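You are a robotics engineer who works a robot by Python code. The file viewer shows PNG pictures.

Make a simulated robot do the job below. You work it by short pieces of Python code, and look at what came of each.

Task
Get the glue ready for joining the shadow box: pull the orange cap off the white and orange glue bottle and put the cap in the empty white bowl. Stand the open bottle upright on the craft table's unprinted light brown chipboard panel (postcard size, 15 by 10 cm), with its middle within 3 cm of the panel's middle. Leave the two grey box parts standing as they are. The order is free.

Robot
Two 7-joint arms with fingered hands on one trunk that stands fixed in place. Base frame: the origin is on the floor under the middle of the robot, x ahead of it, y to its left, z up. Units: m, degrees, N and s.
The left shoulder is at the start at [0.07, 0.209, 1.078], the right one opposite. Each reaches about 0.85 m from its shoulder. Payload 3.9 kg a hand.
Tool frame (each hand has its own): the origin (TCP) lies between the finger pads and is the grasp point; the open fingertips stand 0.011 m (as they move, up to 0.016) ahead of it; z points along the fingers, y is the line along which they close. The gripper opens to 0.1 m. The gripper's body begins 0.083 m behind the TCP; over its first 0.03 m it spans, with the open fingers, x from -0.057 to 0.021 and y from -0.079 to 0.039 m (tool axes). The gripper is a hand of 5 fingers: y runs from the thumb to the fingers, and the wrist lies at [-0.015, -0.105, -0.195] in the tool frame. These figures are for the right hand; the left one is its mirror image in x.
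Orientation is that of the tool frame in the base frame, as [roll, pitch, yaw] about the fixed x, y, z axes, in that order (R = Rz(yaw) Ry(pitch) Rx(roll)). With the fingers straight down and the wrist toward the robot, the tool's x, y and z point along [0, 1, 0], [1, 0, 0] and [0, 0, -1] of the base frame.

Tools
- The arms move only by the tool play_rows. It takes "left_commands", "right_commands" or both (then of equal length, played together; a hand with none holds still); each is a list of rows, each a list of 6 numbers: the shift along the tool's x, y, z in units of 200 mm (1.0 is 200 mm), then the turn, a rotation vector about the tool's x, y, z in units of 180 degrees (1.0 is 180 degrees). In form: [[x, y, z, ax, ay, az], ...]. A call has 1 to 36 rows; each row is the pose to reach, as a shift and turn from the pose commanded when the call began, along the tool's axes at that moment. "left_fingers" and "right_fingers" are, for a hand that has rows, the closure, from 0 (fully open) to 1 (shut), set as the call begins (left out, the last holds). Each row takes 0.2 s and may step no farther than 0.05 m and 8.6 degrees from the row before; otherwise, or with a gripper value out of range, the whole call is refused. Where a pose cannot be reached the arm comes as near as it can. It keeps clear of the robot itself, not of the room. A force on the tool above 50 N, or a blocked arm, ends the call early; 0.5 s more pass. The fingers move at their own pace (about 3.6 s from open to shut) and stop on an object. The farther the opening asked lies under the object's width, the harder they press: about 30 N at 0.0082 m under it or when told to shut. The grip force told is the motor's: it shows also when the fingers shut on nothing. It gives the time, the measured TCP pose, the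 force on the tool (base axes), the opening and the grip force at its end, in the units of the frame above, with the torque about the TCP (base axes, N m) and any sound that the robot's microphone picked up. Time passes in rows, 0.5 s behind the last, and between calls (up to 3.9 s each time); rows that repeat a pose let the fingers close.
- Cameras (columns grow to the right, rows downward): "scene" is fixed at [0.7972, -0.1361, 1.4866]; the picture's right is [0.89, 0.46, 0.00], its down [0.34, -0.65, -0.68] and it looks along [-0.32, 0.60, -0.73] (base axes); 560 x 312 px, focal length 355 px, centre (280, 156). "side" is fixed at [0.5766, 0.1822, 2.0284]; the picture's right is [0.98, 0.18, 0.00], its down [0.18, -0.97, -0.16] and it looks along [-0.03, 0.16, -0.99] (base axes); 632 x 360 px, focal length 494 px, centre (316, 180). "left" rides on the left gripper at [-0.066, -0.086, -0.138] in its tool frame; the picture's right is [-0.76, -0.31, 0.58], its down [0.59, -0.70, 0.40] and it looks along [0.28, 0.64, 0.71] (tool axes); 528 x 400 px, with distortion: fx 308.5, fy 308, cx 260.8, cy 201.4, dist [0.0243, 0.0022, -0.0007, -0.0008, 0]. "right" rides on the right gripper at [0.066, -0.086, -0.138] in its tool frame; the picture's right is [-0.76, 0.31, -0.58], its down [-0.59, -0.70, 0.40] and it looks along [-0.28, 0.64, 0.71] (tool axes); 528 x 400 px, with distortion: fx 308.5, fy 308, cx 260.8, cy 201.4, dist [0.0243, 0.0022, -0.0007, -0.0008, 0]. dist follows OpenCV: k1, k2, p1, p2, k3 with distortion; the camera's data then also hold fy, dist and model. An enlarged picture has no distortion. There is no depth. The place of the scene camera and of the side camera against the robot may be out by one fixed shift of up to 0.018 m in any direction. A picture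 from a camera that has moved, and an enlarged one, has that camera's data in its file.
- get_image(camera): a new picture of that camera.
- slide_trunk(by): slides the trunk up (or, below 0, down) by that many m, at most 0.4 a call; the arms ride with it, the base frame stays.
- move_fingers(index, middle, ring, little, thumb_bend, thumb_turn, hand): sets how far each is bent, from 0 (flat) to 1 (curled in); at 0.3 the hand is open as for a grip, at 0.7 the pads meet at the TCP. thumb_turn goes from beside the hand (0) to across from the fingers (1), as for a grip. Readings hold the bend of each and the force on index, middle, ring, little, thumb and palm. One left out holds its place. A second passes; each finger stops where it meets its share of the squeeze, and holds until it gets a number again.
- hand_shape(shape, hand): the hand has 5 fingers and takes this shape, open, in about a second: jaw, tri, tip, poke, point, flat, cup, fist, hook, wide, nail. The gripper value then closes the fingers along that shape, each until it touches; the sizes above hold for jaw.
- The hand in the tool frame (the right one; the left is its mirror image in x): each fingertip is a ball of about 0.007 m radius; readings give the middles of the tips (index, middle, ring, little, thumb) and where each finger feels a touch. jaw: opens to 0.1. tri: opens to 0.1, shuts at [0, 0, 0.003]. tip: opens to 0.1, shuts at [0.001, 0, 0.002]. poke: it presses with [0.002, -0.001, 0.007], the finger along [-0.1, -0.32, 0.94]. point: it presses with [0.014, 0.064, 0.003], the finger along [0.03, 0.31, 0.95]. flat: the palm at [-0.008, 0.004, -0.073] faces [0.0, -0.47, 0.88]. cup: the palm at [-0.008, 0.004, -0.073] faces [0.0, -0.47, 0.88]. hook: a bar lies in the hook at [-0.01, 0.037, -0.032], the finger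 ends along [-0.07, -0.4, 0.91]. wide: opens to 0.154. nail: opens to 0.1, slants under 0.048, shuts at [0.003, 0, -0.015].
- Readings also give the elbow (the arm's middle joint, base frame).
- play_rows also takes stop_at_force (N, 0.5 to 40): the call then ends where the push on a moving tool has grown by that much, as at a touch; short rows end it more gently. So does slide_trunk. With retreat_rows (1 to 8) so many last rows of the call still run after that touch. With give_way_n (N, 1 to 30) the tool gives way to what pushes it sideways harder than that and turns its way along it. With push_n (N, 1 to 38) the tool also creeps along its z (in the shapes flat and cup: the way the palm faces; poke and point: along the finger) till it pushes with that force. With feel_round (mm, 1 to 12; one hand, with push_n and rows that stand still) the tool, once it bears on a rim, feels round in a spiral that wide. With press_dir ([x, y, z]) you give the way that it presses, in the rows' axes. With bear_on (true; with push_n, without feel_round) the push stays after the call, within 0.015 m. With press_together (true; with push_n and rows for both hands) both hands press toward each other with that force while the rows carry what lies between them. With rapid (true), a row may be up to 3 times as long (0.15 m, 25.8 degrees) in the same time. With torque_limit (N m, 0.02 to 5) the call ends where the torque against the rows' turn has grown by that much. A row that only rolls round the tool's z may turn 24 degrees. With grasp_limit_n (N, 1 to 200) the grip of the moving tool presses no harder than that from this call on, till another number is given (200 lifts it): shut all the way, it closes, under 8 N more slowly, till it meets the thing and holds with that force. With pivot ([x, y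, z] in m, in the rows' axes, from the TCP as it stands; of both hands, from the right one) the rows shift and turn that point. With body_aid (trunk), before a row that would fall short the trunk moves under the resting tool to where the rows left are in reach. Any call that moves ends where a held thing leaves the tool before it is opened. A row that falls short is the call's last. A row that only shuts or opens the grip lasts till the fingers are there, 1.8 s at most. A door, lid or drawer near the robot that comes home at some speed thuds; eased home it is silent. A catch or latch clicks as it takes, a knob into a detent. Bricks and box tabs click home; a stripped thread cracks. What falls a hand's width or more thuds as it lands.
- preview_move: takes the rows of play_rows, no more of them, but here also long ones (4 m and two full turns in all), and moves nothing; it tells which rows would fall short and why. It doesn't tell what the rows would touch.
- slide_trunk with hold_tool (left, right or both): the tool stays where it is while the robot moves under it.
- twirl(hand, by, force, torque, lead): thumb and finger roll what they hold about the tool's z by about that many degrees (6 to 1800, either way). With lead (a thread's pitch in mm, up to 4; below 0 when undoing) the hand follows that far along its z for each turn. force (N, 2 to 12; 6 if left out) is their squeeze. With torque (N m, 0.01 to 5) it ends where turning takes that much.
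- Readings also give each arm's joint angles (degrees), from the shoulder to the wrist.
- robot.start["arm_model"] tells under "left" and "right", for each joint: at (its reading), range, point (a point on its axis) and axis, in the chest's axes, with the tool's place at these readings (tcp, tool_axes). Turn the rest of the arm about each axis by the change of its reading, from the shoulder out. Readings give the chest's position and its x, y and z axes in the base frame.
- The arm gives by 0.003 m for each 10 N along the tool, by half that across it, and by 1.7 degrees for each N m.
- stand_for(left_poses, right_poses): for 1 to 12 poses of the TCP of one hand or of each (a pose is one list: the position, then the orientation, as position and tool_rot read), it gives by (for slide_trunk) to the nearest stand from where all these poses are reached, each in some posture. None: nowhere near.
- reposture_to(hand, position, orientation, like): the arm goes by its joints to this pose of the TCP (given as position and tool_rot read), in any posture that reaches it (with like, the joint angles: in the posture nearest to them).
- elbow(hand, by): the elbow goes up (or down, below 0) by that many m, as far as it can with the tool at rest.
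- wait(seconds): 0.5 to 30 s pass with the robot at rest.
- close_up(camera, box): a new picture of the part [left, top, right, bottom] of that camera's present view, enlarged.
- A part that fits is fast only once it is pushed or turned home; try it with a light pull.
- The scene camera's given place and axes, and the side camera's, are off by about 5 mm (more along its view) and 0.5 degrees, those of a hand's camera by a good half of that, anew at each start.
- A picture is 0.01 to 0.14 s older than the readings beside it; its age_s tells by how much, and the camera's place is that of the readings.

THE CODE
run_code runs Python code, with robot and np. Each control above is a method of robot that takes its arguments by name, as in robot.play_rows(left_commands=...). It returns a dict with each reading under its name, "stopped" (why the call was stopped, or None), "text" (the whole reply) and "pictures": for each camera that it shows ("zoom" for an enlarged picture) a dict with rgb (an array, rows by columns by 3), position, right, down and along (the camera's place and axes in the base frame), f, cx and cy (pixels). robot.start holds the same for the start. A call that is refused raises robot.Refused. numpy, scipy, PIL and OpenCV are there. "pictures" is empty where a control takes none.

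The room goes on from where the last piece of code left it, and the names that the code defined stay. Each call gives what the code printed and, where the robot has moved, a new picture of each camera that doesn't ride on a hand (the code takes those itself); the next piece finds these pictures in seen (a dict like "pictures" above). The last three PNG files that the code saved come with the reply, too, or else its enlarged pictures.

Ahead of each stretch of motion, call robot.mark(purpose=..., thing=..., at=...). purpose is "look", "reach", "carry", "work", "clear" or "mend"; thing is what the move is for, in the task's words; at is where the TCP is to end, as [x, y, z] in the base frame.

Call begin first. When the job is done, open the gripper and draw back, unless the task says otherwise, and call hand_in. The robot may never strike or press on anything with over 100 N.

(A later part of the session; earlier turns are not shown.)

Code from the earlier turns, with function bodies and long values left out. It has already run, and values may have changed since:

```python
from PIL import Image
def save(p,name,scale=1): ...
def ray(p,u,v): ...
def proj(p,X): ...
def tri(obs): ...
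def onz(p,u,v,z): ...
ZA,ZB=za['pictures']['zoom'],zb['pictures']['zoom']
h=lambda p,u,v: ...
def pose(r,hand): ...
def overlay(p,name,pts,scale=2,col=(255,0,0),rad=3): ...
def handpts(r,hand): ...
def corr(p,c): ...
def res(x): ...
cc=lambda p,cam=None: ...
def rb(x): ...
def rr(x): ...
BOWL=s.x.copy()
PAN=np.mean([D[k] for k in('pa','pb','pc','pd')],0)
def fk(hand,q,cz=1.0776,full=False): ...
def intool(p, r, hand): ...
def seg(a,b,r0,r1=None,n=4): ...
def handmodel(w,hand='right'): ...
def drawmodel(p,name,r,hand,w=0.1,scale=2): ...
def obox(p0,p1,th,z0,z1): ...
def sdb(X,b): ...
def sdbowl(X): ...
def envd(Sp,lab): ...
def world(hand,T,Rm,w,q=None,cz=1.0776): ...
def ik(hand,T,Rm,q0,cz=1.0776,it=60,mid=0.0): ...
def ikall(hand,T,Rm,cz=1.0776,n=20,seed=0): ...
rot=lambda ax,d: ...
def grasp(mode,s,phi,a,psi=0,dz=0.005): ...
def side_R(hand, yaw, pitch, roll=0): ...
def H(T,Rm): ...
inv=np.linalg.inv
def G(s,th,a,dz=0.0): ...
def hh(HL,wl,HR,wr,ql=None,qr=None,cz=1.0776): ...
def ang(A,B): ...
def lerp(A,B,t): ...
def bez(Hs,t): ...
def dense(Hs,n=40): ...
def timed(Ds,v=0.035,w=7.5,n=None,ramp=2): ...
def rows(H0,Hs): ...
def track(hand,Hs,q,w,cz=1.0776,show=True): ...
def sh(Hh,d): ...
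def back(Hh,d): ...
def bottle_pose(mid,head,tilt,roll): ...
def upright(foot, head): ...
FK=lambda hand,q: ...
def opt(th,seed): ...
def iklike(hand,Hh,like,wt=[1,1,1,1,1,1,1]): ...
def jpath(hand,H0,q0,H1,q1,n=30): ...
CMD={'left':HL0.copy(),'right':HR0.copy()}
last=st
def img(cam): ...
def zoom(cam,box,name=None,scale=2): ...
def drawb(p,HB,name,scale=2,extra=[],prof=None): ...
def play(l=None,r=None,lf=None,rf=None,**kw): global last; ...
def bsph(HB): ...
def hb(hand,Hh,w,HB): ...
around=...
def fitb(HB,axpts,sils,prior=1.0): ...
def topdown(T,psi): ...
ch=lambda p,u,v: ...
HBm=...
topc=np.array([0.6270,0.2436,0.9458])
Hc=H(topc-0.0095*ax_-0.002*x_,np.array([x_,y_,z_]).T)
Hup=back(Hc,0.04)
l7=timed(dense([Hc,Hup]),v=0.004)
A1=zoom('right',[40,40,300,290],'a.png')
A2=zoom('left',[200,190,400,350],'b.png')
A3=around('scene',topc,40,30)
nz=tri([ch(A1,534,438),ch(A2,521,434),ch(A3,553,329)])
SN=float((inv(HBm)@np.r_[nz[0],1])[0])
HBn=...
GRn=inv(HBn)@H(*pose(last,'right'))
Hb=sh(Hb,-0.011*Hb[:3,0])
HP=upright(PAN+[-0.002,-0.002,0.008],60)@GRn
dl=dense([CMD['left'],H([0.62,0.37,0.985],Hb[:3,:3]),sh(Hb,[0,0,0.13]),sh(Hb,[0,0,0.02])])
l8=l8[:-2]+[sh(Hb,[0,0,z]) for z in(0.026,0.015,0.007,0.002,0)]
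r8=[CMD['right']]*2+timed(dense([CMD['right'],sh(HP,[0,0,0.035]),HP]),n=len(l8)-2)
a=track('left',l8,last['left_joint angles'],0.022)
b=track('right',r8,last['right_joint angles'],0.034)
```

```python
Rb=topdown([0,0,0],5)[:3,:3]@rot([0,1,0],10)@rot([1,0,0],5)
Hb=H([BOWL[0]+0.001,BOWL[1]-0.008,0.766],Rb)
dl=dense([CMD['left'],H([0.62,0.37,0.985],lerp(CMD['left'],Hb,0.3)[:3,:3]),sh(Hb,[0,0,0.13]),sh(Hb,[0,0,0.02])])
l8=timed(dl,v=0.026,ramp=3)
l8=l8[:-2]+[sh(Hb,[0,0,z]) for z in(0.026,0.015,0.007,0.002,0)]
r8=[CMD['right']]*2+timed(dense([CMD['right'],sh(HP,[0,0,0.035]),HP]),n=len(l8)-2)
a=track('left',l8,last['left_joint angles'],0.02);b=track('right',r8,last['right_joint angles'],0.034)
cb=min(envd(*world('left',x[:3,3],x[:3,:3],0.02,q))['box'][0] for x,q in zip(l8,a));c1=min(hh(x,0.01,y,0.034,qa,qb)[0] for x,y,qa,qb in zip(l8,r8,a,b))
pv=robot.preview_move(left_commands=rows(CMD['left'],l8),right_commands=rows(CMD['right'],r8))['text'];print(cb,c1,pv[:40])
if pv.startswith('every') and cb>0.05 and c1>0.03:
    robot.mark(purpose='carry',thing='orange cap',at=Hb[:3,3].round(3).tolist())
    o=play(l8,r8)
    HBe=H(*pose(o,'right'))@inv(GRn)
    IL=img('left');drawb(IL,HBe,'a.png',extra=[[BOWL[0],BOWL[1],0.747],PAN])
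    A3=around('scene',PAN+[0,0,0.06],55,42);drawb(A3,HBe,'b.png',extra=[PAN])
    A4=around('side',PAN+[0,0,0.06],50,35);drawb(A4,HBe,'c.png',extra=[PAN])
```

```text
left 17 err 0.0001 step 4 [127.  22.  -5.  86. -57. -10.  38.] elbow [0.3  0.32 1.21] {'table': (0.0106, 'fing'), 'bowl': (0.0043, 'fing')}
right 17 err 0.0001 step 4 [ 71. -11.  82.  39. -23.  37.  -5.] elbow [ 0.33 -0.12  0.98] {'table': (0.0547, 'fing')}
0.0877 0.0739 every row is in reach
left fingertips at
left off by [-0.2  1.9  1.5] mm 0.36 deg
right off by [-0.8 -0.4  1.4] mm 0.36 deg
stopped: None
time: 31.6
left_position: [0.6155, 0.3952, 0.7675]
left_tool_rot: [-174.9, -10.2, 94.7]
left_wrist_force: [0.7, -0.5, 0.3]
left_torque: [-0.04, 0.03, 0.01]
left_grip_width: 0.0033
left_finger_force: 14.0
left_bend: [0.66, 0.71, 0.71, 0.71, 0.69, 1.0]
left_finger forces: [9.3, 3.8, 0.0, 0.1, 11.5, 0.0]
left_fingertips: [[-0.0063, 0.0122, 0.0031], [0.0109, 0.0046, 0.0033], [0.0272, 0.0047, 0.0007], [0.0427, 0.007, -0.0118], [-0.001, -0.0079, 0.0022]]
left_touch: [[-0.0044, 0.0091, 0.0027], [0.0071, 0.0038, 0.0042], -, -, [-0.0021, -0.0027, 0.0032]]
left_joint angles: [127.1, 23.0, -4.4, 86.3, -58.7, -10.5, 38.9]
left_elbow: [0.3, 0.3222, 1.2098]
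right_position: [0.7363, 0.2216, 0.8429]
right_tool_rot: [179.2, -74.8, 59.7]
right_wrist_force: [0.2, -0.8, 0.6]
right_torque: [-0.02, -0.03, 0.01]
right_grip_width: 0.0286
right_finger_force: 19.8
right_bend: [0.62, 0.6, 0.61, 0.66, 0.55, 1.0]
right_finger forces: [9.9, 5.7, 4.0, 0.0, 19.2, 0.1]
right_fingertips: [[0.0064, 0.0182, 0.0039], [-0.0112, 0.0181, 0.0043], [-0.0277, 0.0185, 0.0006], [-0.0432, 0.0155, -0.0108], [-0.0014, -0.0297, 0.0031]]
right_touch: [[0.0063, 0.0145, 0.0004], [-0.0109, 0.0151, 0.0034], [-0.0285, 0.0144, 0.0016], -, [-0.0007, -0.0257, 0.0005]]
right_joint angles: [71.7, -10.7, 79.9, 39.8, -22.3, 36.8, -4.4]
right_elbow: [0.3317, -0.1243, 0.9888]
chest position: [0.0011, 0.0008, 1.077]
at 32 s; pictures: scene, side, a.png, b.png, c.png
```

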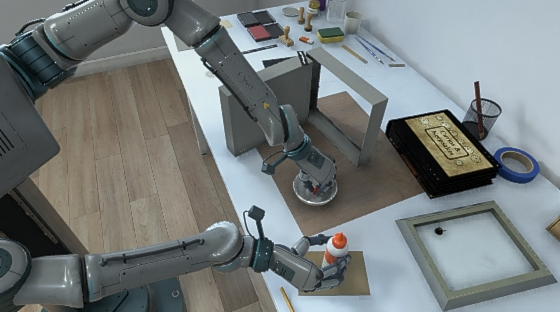

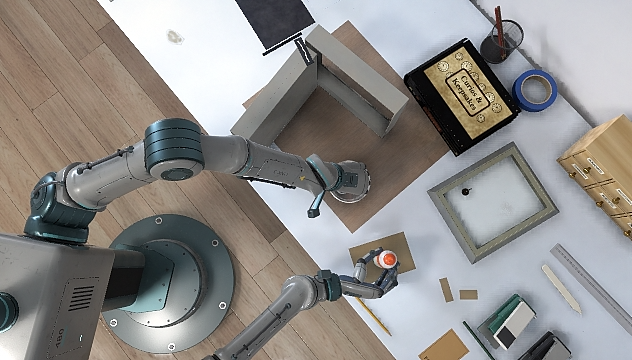

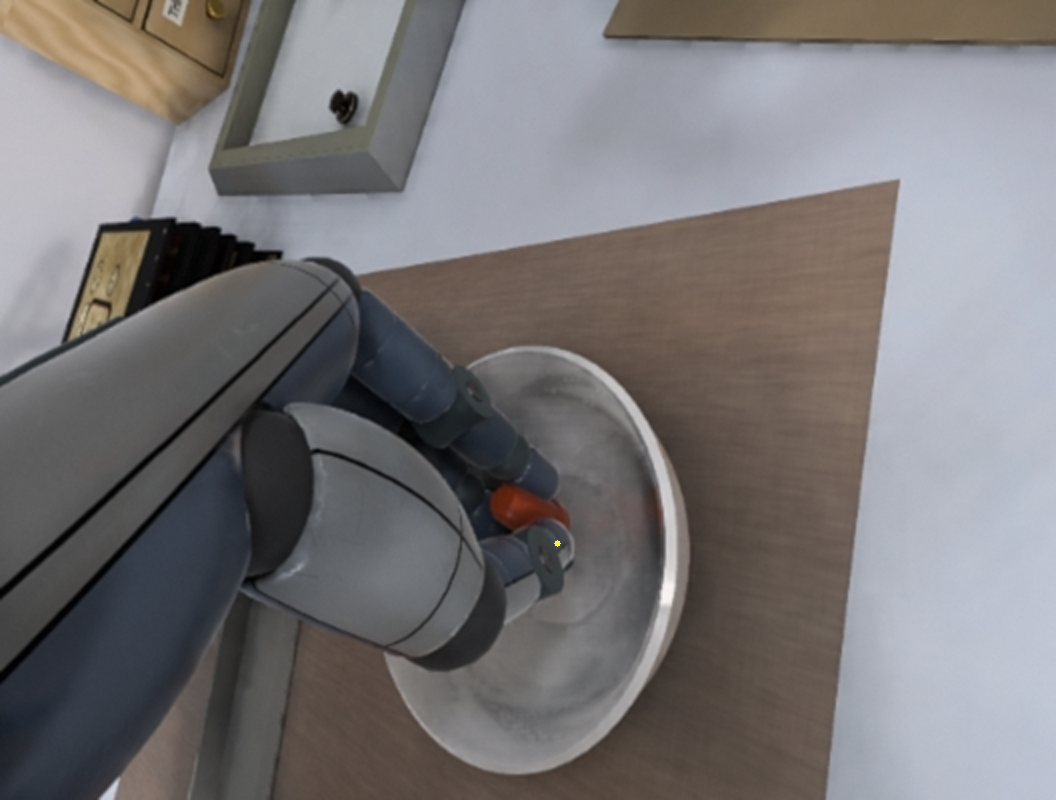

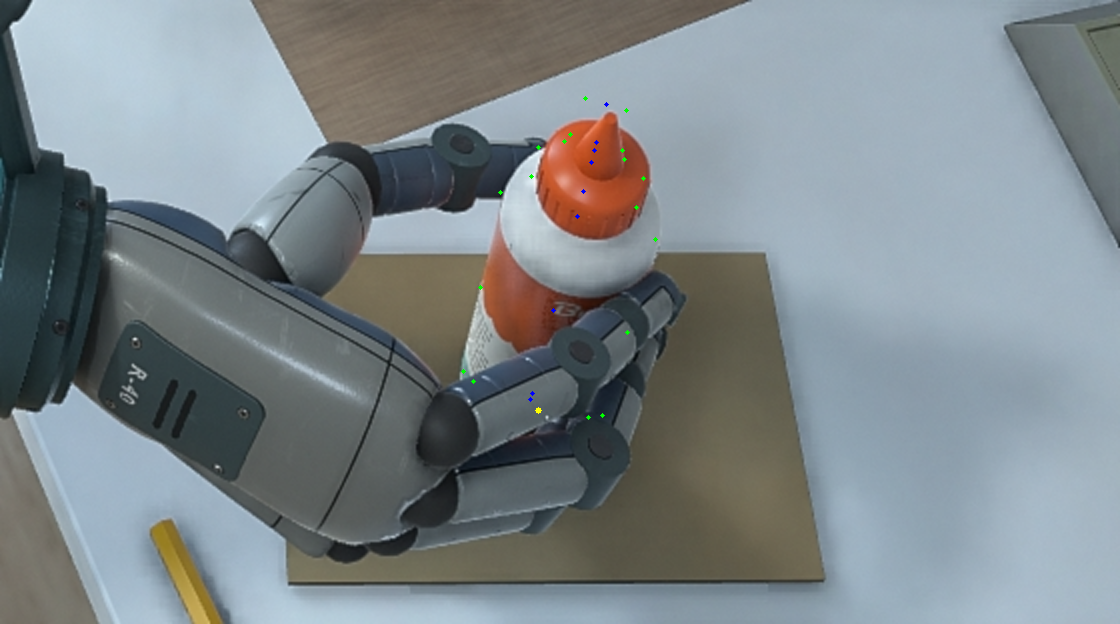

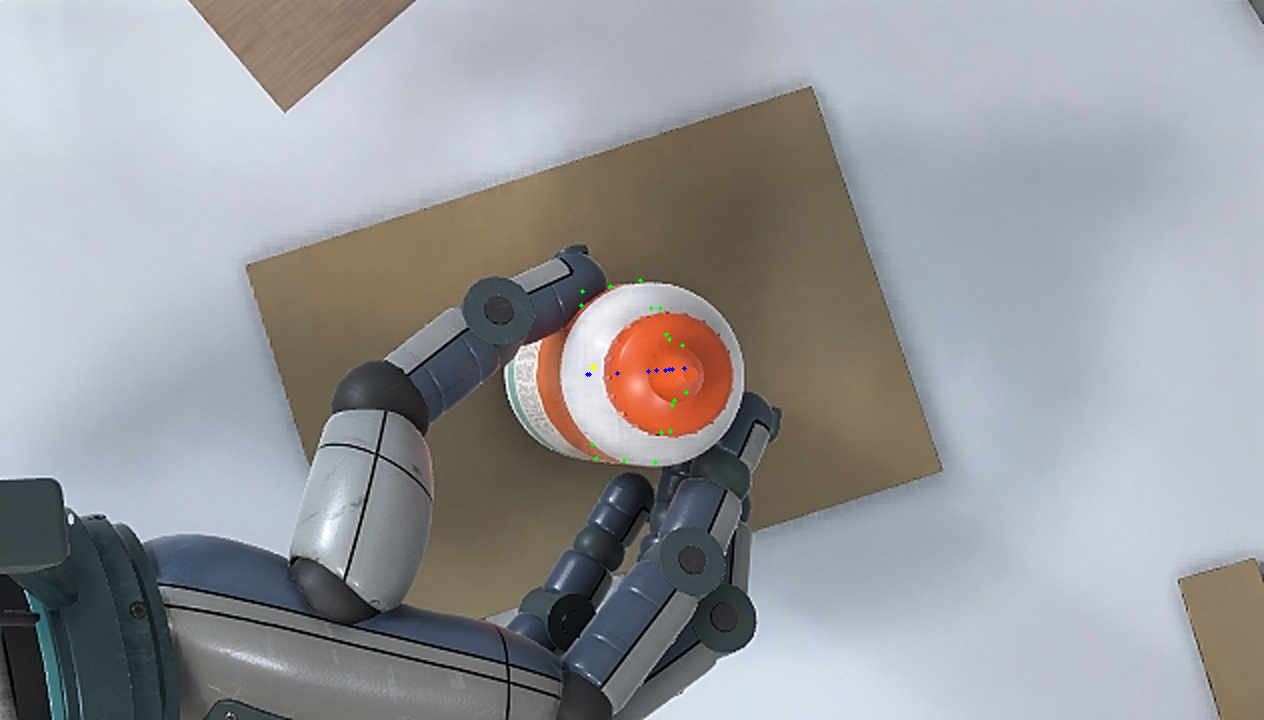

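```python
Hb2=sh(Hb,[0,-0.001,-0.003])
Hend=H([0.57,0.37,0.96],Rb)
up=timed(dense([Hb2,sh(Hb2,[0,0,0.11]),Hend]),v=0.028,ramp=3)
track('left',up,last['left_joint angles'],0.024)
robot.mark(purpose='clear',thing='orange cap',at=Hend[:3,3].round(3).tolist())
o=play([Hb2]*5+up,lf=0.76)
A5=around('side',np.r_[BOWL[:2],0.76],50,30);save(A5,'a.png',2)
robot.mark(purpose='carry',thing='glue bottle',at=(HP[:3,3]-[0,0,0.009]).round(3).tolist())
o=play(r=[sh(HP,[0.0002*min(k,5),0.0003*min(k,5),-0.0015*k]) for k in range(1,12)],stop_at_force=2.0)
HBe=H(*pose(o,'right'))@inv(GRn);print(HBe)
IL=img('left');drawb(IL,HBe,'b.png',extra=[PAN])
IR=img('right');drawb(IR,HBe,'c.png',extra=[PAN])
```

```text
left 11 err 0.0001 step 4 [161.  29.  -2. 101. -47. -37.  34.] elbow [0.18 0.35 1.31] {'table': (0.0135, 'fing'), 'bowl': (0.0063, 'fing')}
left off by [-0.4  1.   0.8] mm 0.36 deg
stopped: None
time: 35.2
left_position: [0.5696, 0.371, 0.9608]
left_tool_rot: [-174.9, -10.2, 94.7]
left_wrist_force: [-0.6, 0.6, -0.1]
left_torque: [0.01, 0.01, -0.01]
left_grip_width: 0.0261
left_finger_force: 0.1
left_bend: [0.62, 0.6, 0.6, 0.58, 0.6, 1.0]
left_finger forces: [0.1, 0.0, 0.1, 0.0, 0.0, 0.0]
left_fingertips: [[-0.0057, 0.0187, 0.003], [0.0108, 0.0188, 0.0032], [0.0284, 0.0186, 0.0014], [0.0432, 0.022, -0.0101], [0.0, -0.0204, 0.0023]]
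left_joint angles: [161.6, 28.9, -2.3, 101.3, -46.4, -37.5, 33.5]
left_elbow: [0.1813, 0.3501, 1.31]
right_position: [0.7367, 0.2212, 0.8432]
right_tool_rot: [179.2, -74.9, 59.7]
right_wrist_force: [0.3, -0.5, 0.1]
right_torque: [-0.02, 0.01, 0.03]
right_grip_width: 0.0286
right_finger_force: 20.3
right_bend: [0.62, 0.6, 0.61, 0.66, 0.55, 1.0]
right_finger forces: [9.6, 5.6, 4.3, 0.0, 19.1, 0.0]
right_fingertips: [[0.0064, 0.0182, 0.0039], [-0.0112, 0.0181, 0.0043], [-0.0277, 0.0185, 0.0006], [-0.0432, 0.0155, -0.0108], [-0.0014, -0.0297, 0.0031]]
right_touch: [[0.0055, 0.0135, 0.0009], [-0.0111, 0.0149, 0.005], [-0.0279, 0.0132, 0.0024], -, [-0.0002, -0.026, 0.0006]]
right_joint angles: [71.8, -10.7, 79.9, 39.8, -22.3, 36.8, -4.4]
right_elbow: [0.3339, -0.13, 0.9879]
chest position: [0.0009, 0.0007, 1.077]
right off by [-0.1  0.2  7. ] mm 0.35 deg
stopped: stopped in row 10 (right hand): the force on the tool changed by as much as was asked; the commanded pose now lies on the row's line, as far along as the tool got
time: 37.8
left_position: [0.5697, 0.3709, 0.9607]
left_tool_rot: [-174.9, -10.2, 94.7]
left_wrist_force: [-0.3, -0.4, -0.1]
left_torque: [-0.02, 0.01, -0.02]
left_grip_width: 0.0261
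left_finger_force: 0.2
left_bend: [0.62, 0.6, 0.6, 0.58, 0.6, 1.0]
left_finger forces: [0.0, 0.0, 0.0, 0.0, 0.0, 0.0]
left_fingertips: [[-0.0057, 0.0187, 0.003], [0.0108, 0.0188, 0.0032], [0.0284, 0.0186, 0.0014], [0.0432, 0.022, -0.0101], [0.0, -0.0204, 0.0023]]
left_joint angles: [161.5, 29.0, -2.2, 101.2, -46.3, -37.5, 33.4]
left_elbow: [0.1813, 0.3501, 1.31]
right_position: [0.738, 0.2237, 0.832]
right_tool_rot: [179.2, -74.9, 59.6]
right_wrist_force: [-0.1, 0.8, 1.0]
right_torque: [-0.01, 0.01, 0.02]
right_grip_width: 0.0286
right_finger_force: 20.1
right_bend: [0.63, 0.61, 0.61, 0.66, 0.55, 1.0]
right_finger forces: [9.4, 5.4, 3.7, 0.0, 18.2, 0.0]
right_fingertips: [[0.0064, 0.0182, 0.0039], [-0.0112, 0.0181, 0.0043], [-0.0278, 0.0179, 0.001], [-0.0432, 0.0155, -0.0108], [-0.0009, -0.0313, 0.0026]]
right_touch: [[0.006, 0.0139, 0.0014], [-0.0106, 0.0145, 0.0041], [-0.0281, 0.0137, 0.0019], -, [-0.0008, -0.0268, 0.0021]]
right_joint angles: [70.3, -13.1, 79.6, 35.2, -24.4, 34.7, -1.4]
right_elbow: [0.3265, -0.1155, 0.9796]
chest position: [0.0007, 0.0007, 1.077]
stopped in row 10 (right hand): the force on the tool changed by as much as was asked; the commanded pose now lies on the row's line, as far along as the tool got
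[[-0.005   0.4974 -0.8675  0.7339]
 [-0.0018  0.8675  0.4974  0.2245]
 [ 1.      0.004  -0.0034  0.7418]
 [ 0.      0.      0.      1.    ]]
at 38 s; pictures: scene, side, a.png, b.png, c.png
```

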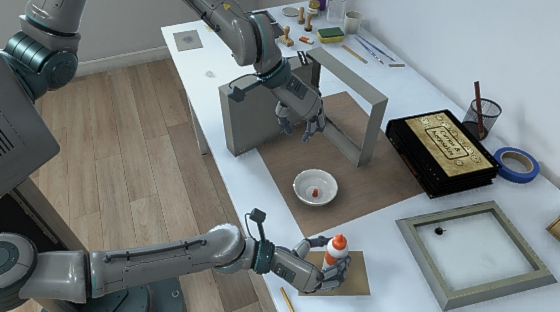

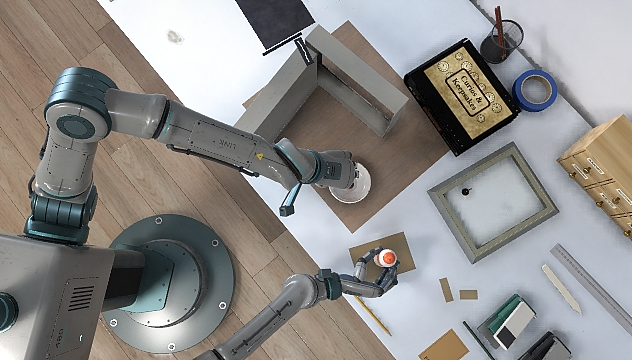

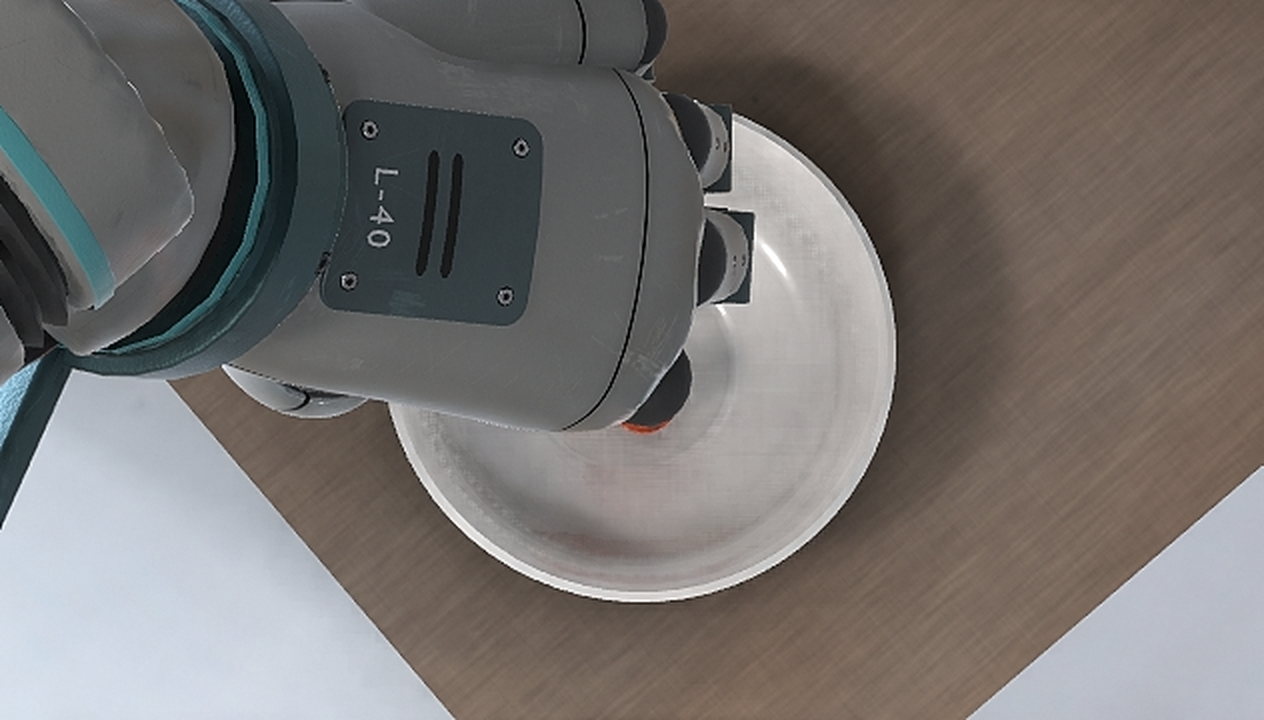

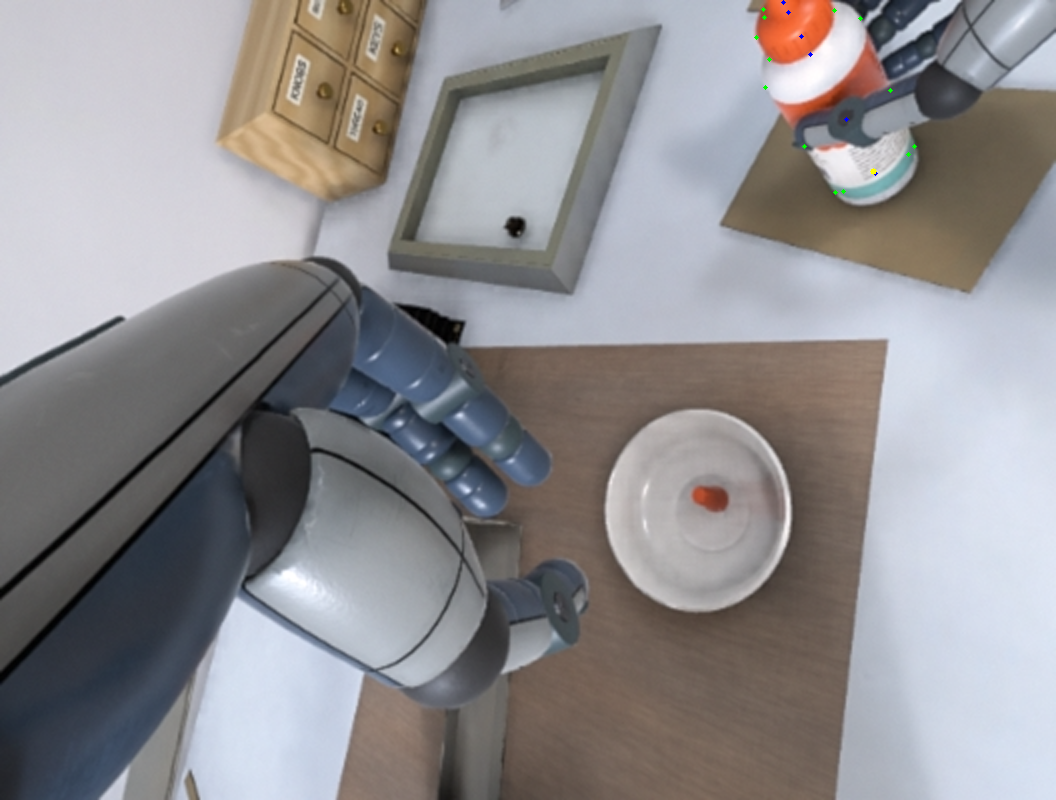

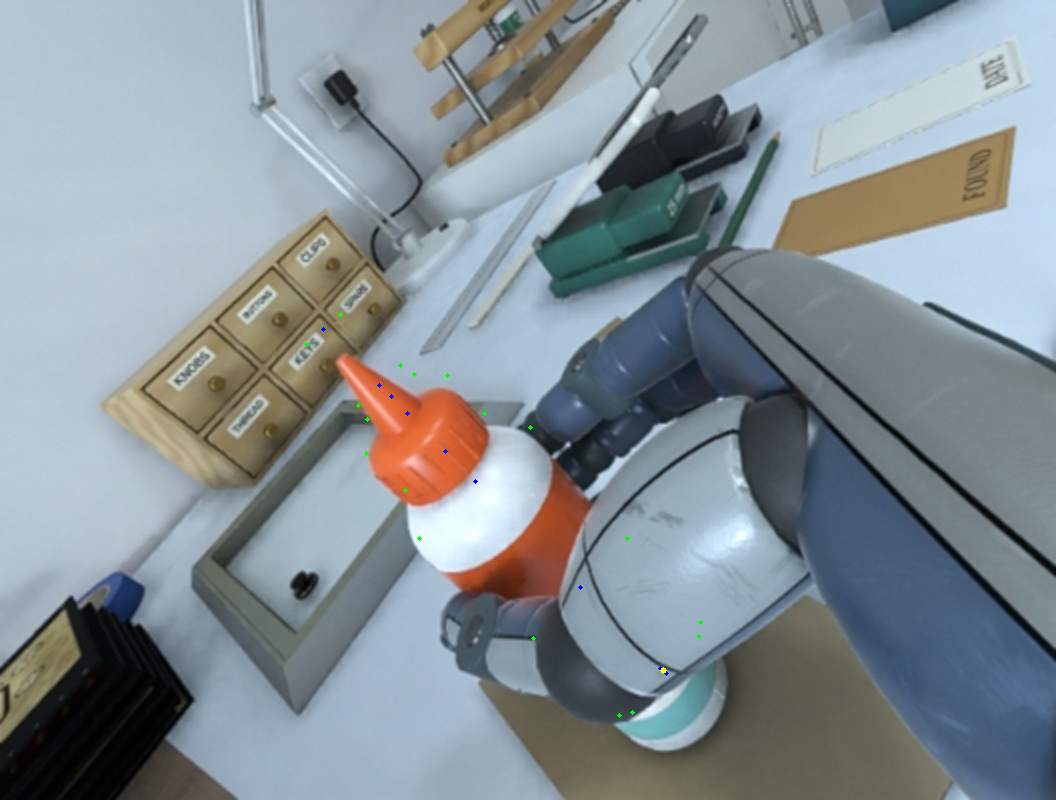

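```python
Hs=CMD['right'].copy();He=sh(back(Hs,0.13),[-0.05,0,0.04])
r9=[Hs]*6+timed(dense([Hs,back(Hs,0.09),He]),v=0.022,ramp=3)
track('right',r9,last['right_joint angles'],0.1);print([hb('right',y,0.065,HBe) for y in r9[5:]])
pv=robot.preview_move(right_commands=rows(CMD['right'],r9))['text'];print(pv[:40])
if pv.startswith('every'):
    robot.mark(purpose='clear',thing='glue bottle',at=He[:3,3].round(3).tolist())
    o=play([CMD['left']]*len(r9),r9,lf=0.0,rf=0.0)
A3=zoom('scene',[200,35,420,312],'a.png');A4=around('side',PAN+[0,0,0.06],50,35);drawb(A4,upright(PAN,60),'b.png',extra=[PAN])
ZB2=zoom('scene',[205,35,400,175]);Image.fromarray(np.vstack([ZB['rgb'],ZB2['rgb']]).astype(np.uint8)).resize((840,936)).save('c.png')
```

```text
right 18 err 0.0000 step 9 [ 83.  25.  76. 101. -24.  66. -16.] elbow [ 0.34 -0.3   1.04] {'table': (0.0476, 'fing')}
[0.0084, 0.0076, 0.0082, 0.0131, 0.0255, 0.0407, 0.0544, 0.0693, 0.0849, 0.101, 0.1128, 0.1204, 0.1242]
every row is in reach
right fingertips a
left off by [-0.2  0.9  0.7] mm 0.36 deg
right off by [-0.  -1.  -0.2] mm 0.1 deg
stopped: None
time: 42.6
left_position: [0.5698, 0.3709, 0.9607]
left_tool_rot: [-174.9, -10.2, 94.7]
left_wrist_force: [0.4, -0.4, 0.0]
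left_torque: [0.0, 0.0, -0.01]
left_grip_width: 0.099
left_finger_force: 0.0
left_bend: [0.31, 0.3, 0.29, 0.3, 0.28, 0.98]
left_finger forces: [0.0, 0.1, 0.1, 0.0, 0.1, 0.0]
left_fingertips: [[-0.0066, 0.0548, 0.0004], [0.0116, 0.057, 0.0035], [0.028, 0.0574, 0.0009], [0.0436, 0.0537, -0.0204], [0.0002, -0.0586, 0.0033]]
left_joint angles: [161.4, 28.9, -2.3, 101.2, -46.4, -37.4, 33.5]
left_elbow: [0.1813, 0.3501, 1.31]
right_position: [0.6229, 0.1154, 0.9057]
right_tool_rot: [179.2, -74.8, 59.6]
right_wrist_force: [0.3, 0.1, 0.1]
right_torque: [0.01, 0.01, 0.0]
right_grip_width: 0.0998
right_finger_force: 0.0
right_bend: [0.3, 0.3, 0.3, 0.3, 0.28, 0.98]
right_finger forces: [0.1, 0.0, 0.0, 0.0, 0.0, 0.0]
right_fingertips: [[0.0053, 0.0545, -0.0002], [-0.0115, 0.0572, 0.0038], [-0.026, 0.0584, 0.0], [-0.0427, 0.0537, -0.0213], [0.0002, -0.0587, 0.0038]]
right_joint angles: [83.9, 24.9, 74.9, 101.4, -23.3, 65.7, -15.9]
right_elbow: [0.3418, -0.3051, 1.0421]
chest position: [-0.0004, 0.0, 1.0791]
at 43 s; pictures: scene, side, a.png, b.png, c.png
```

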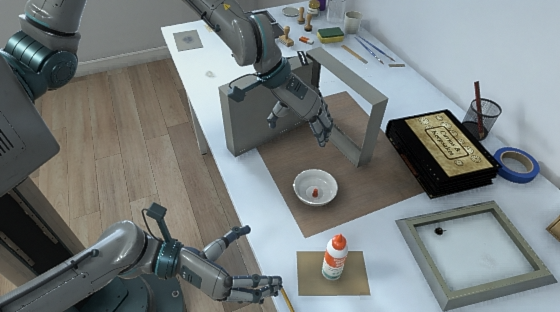

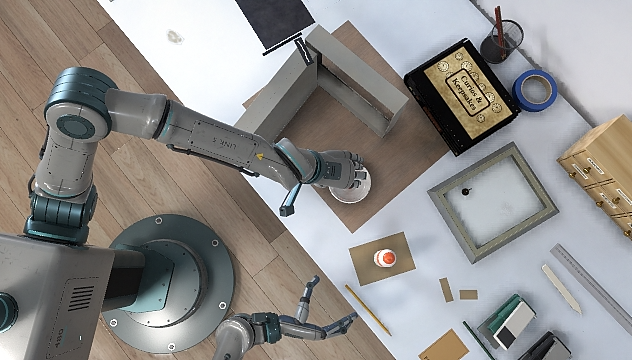

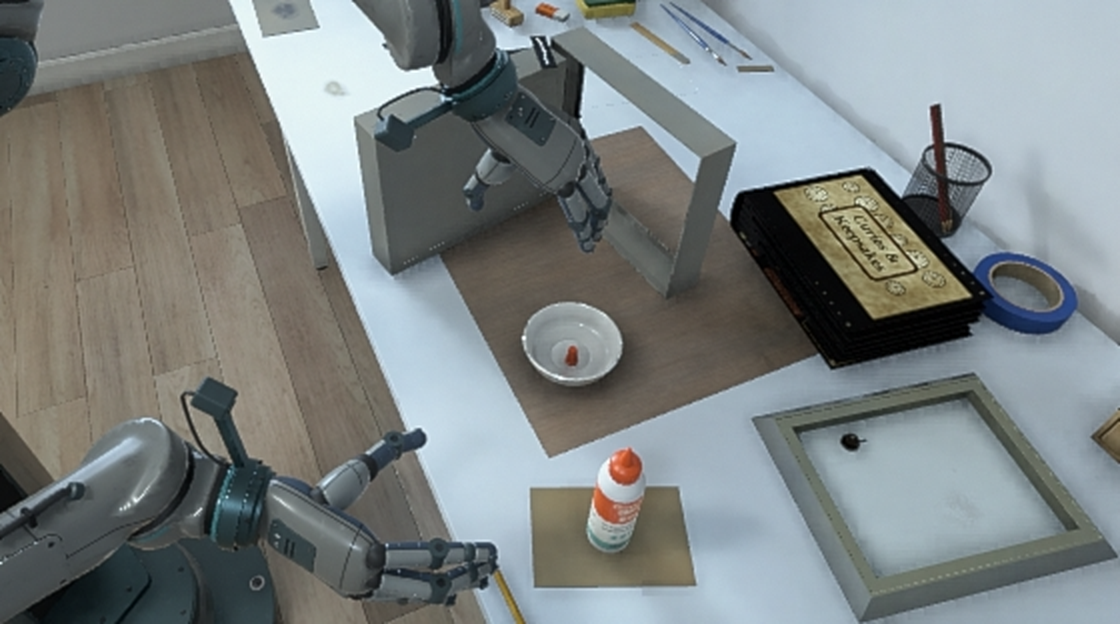

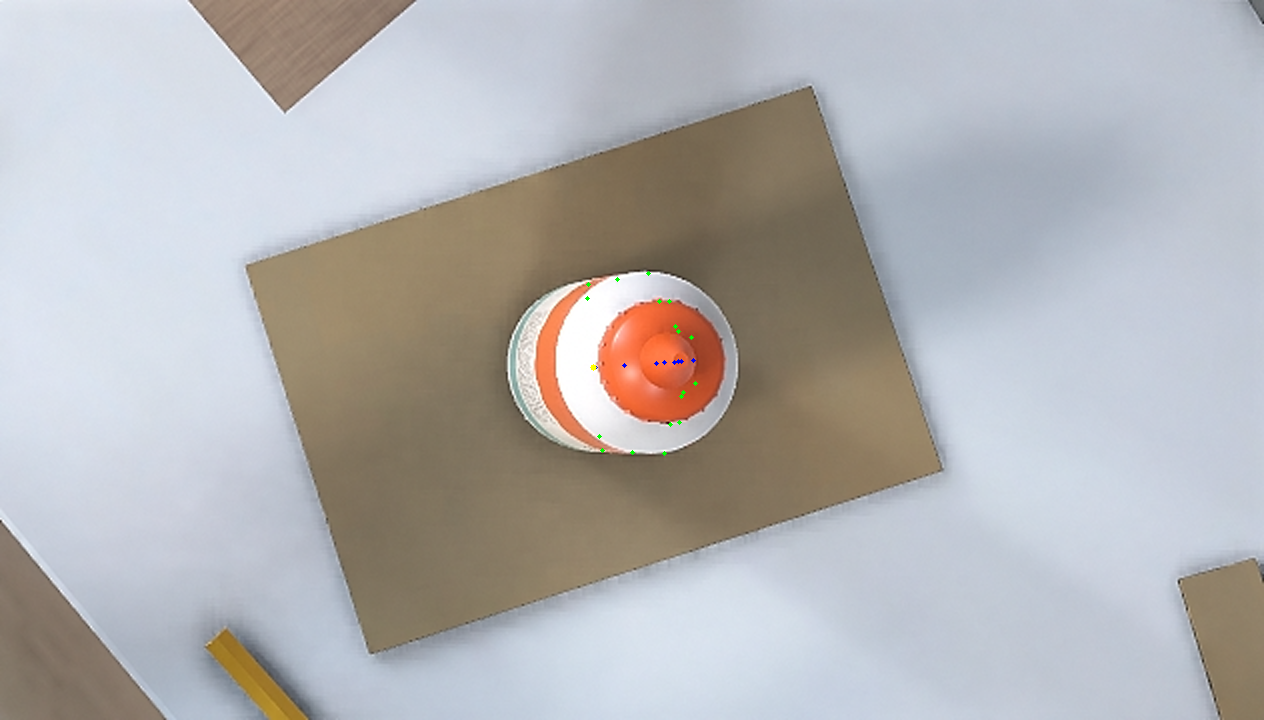

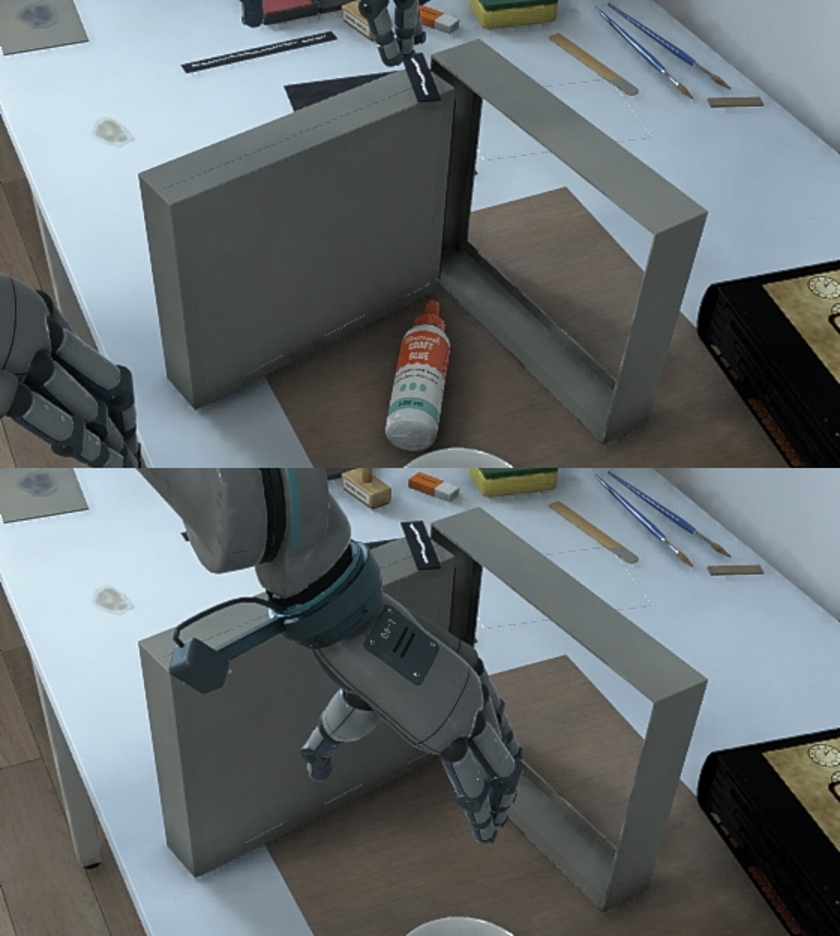

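Request:
hand_in()

```text
Handed in.
```

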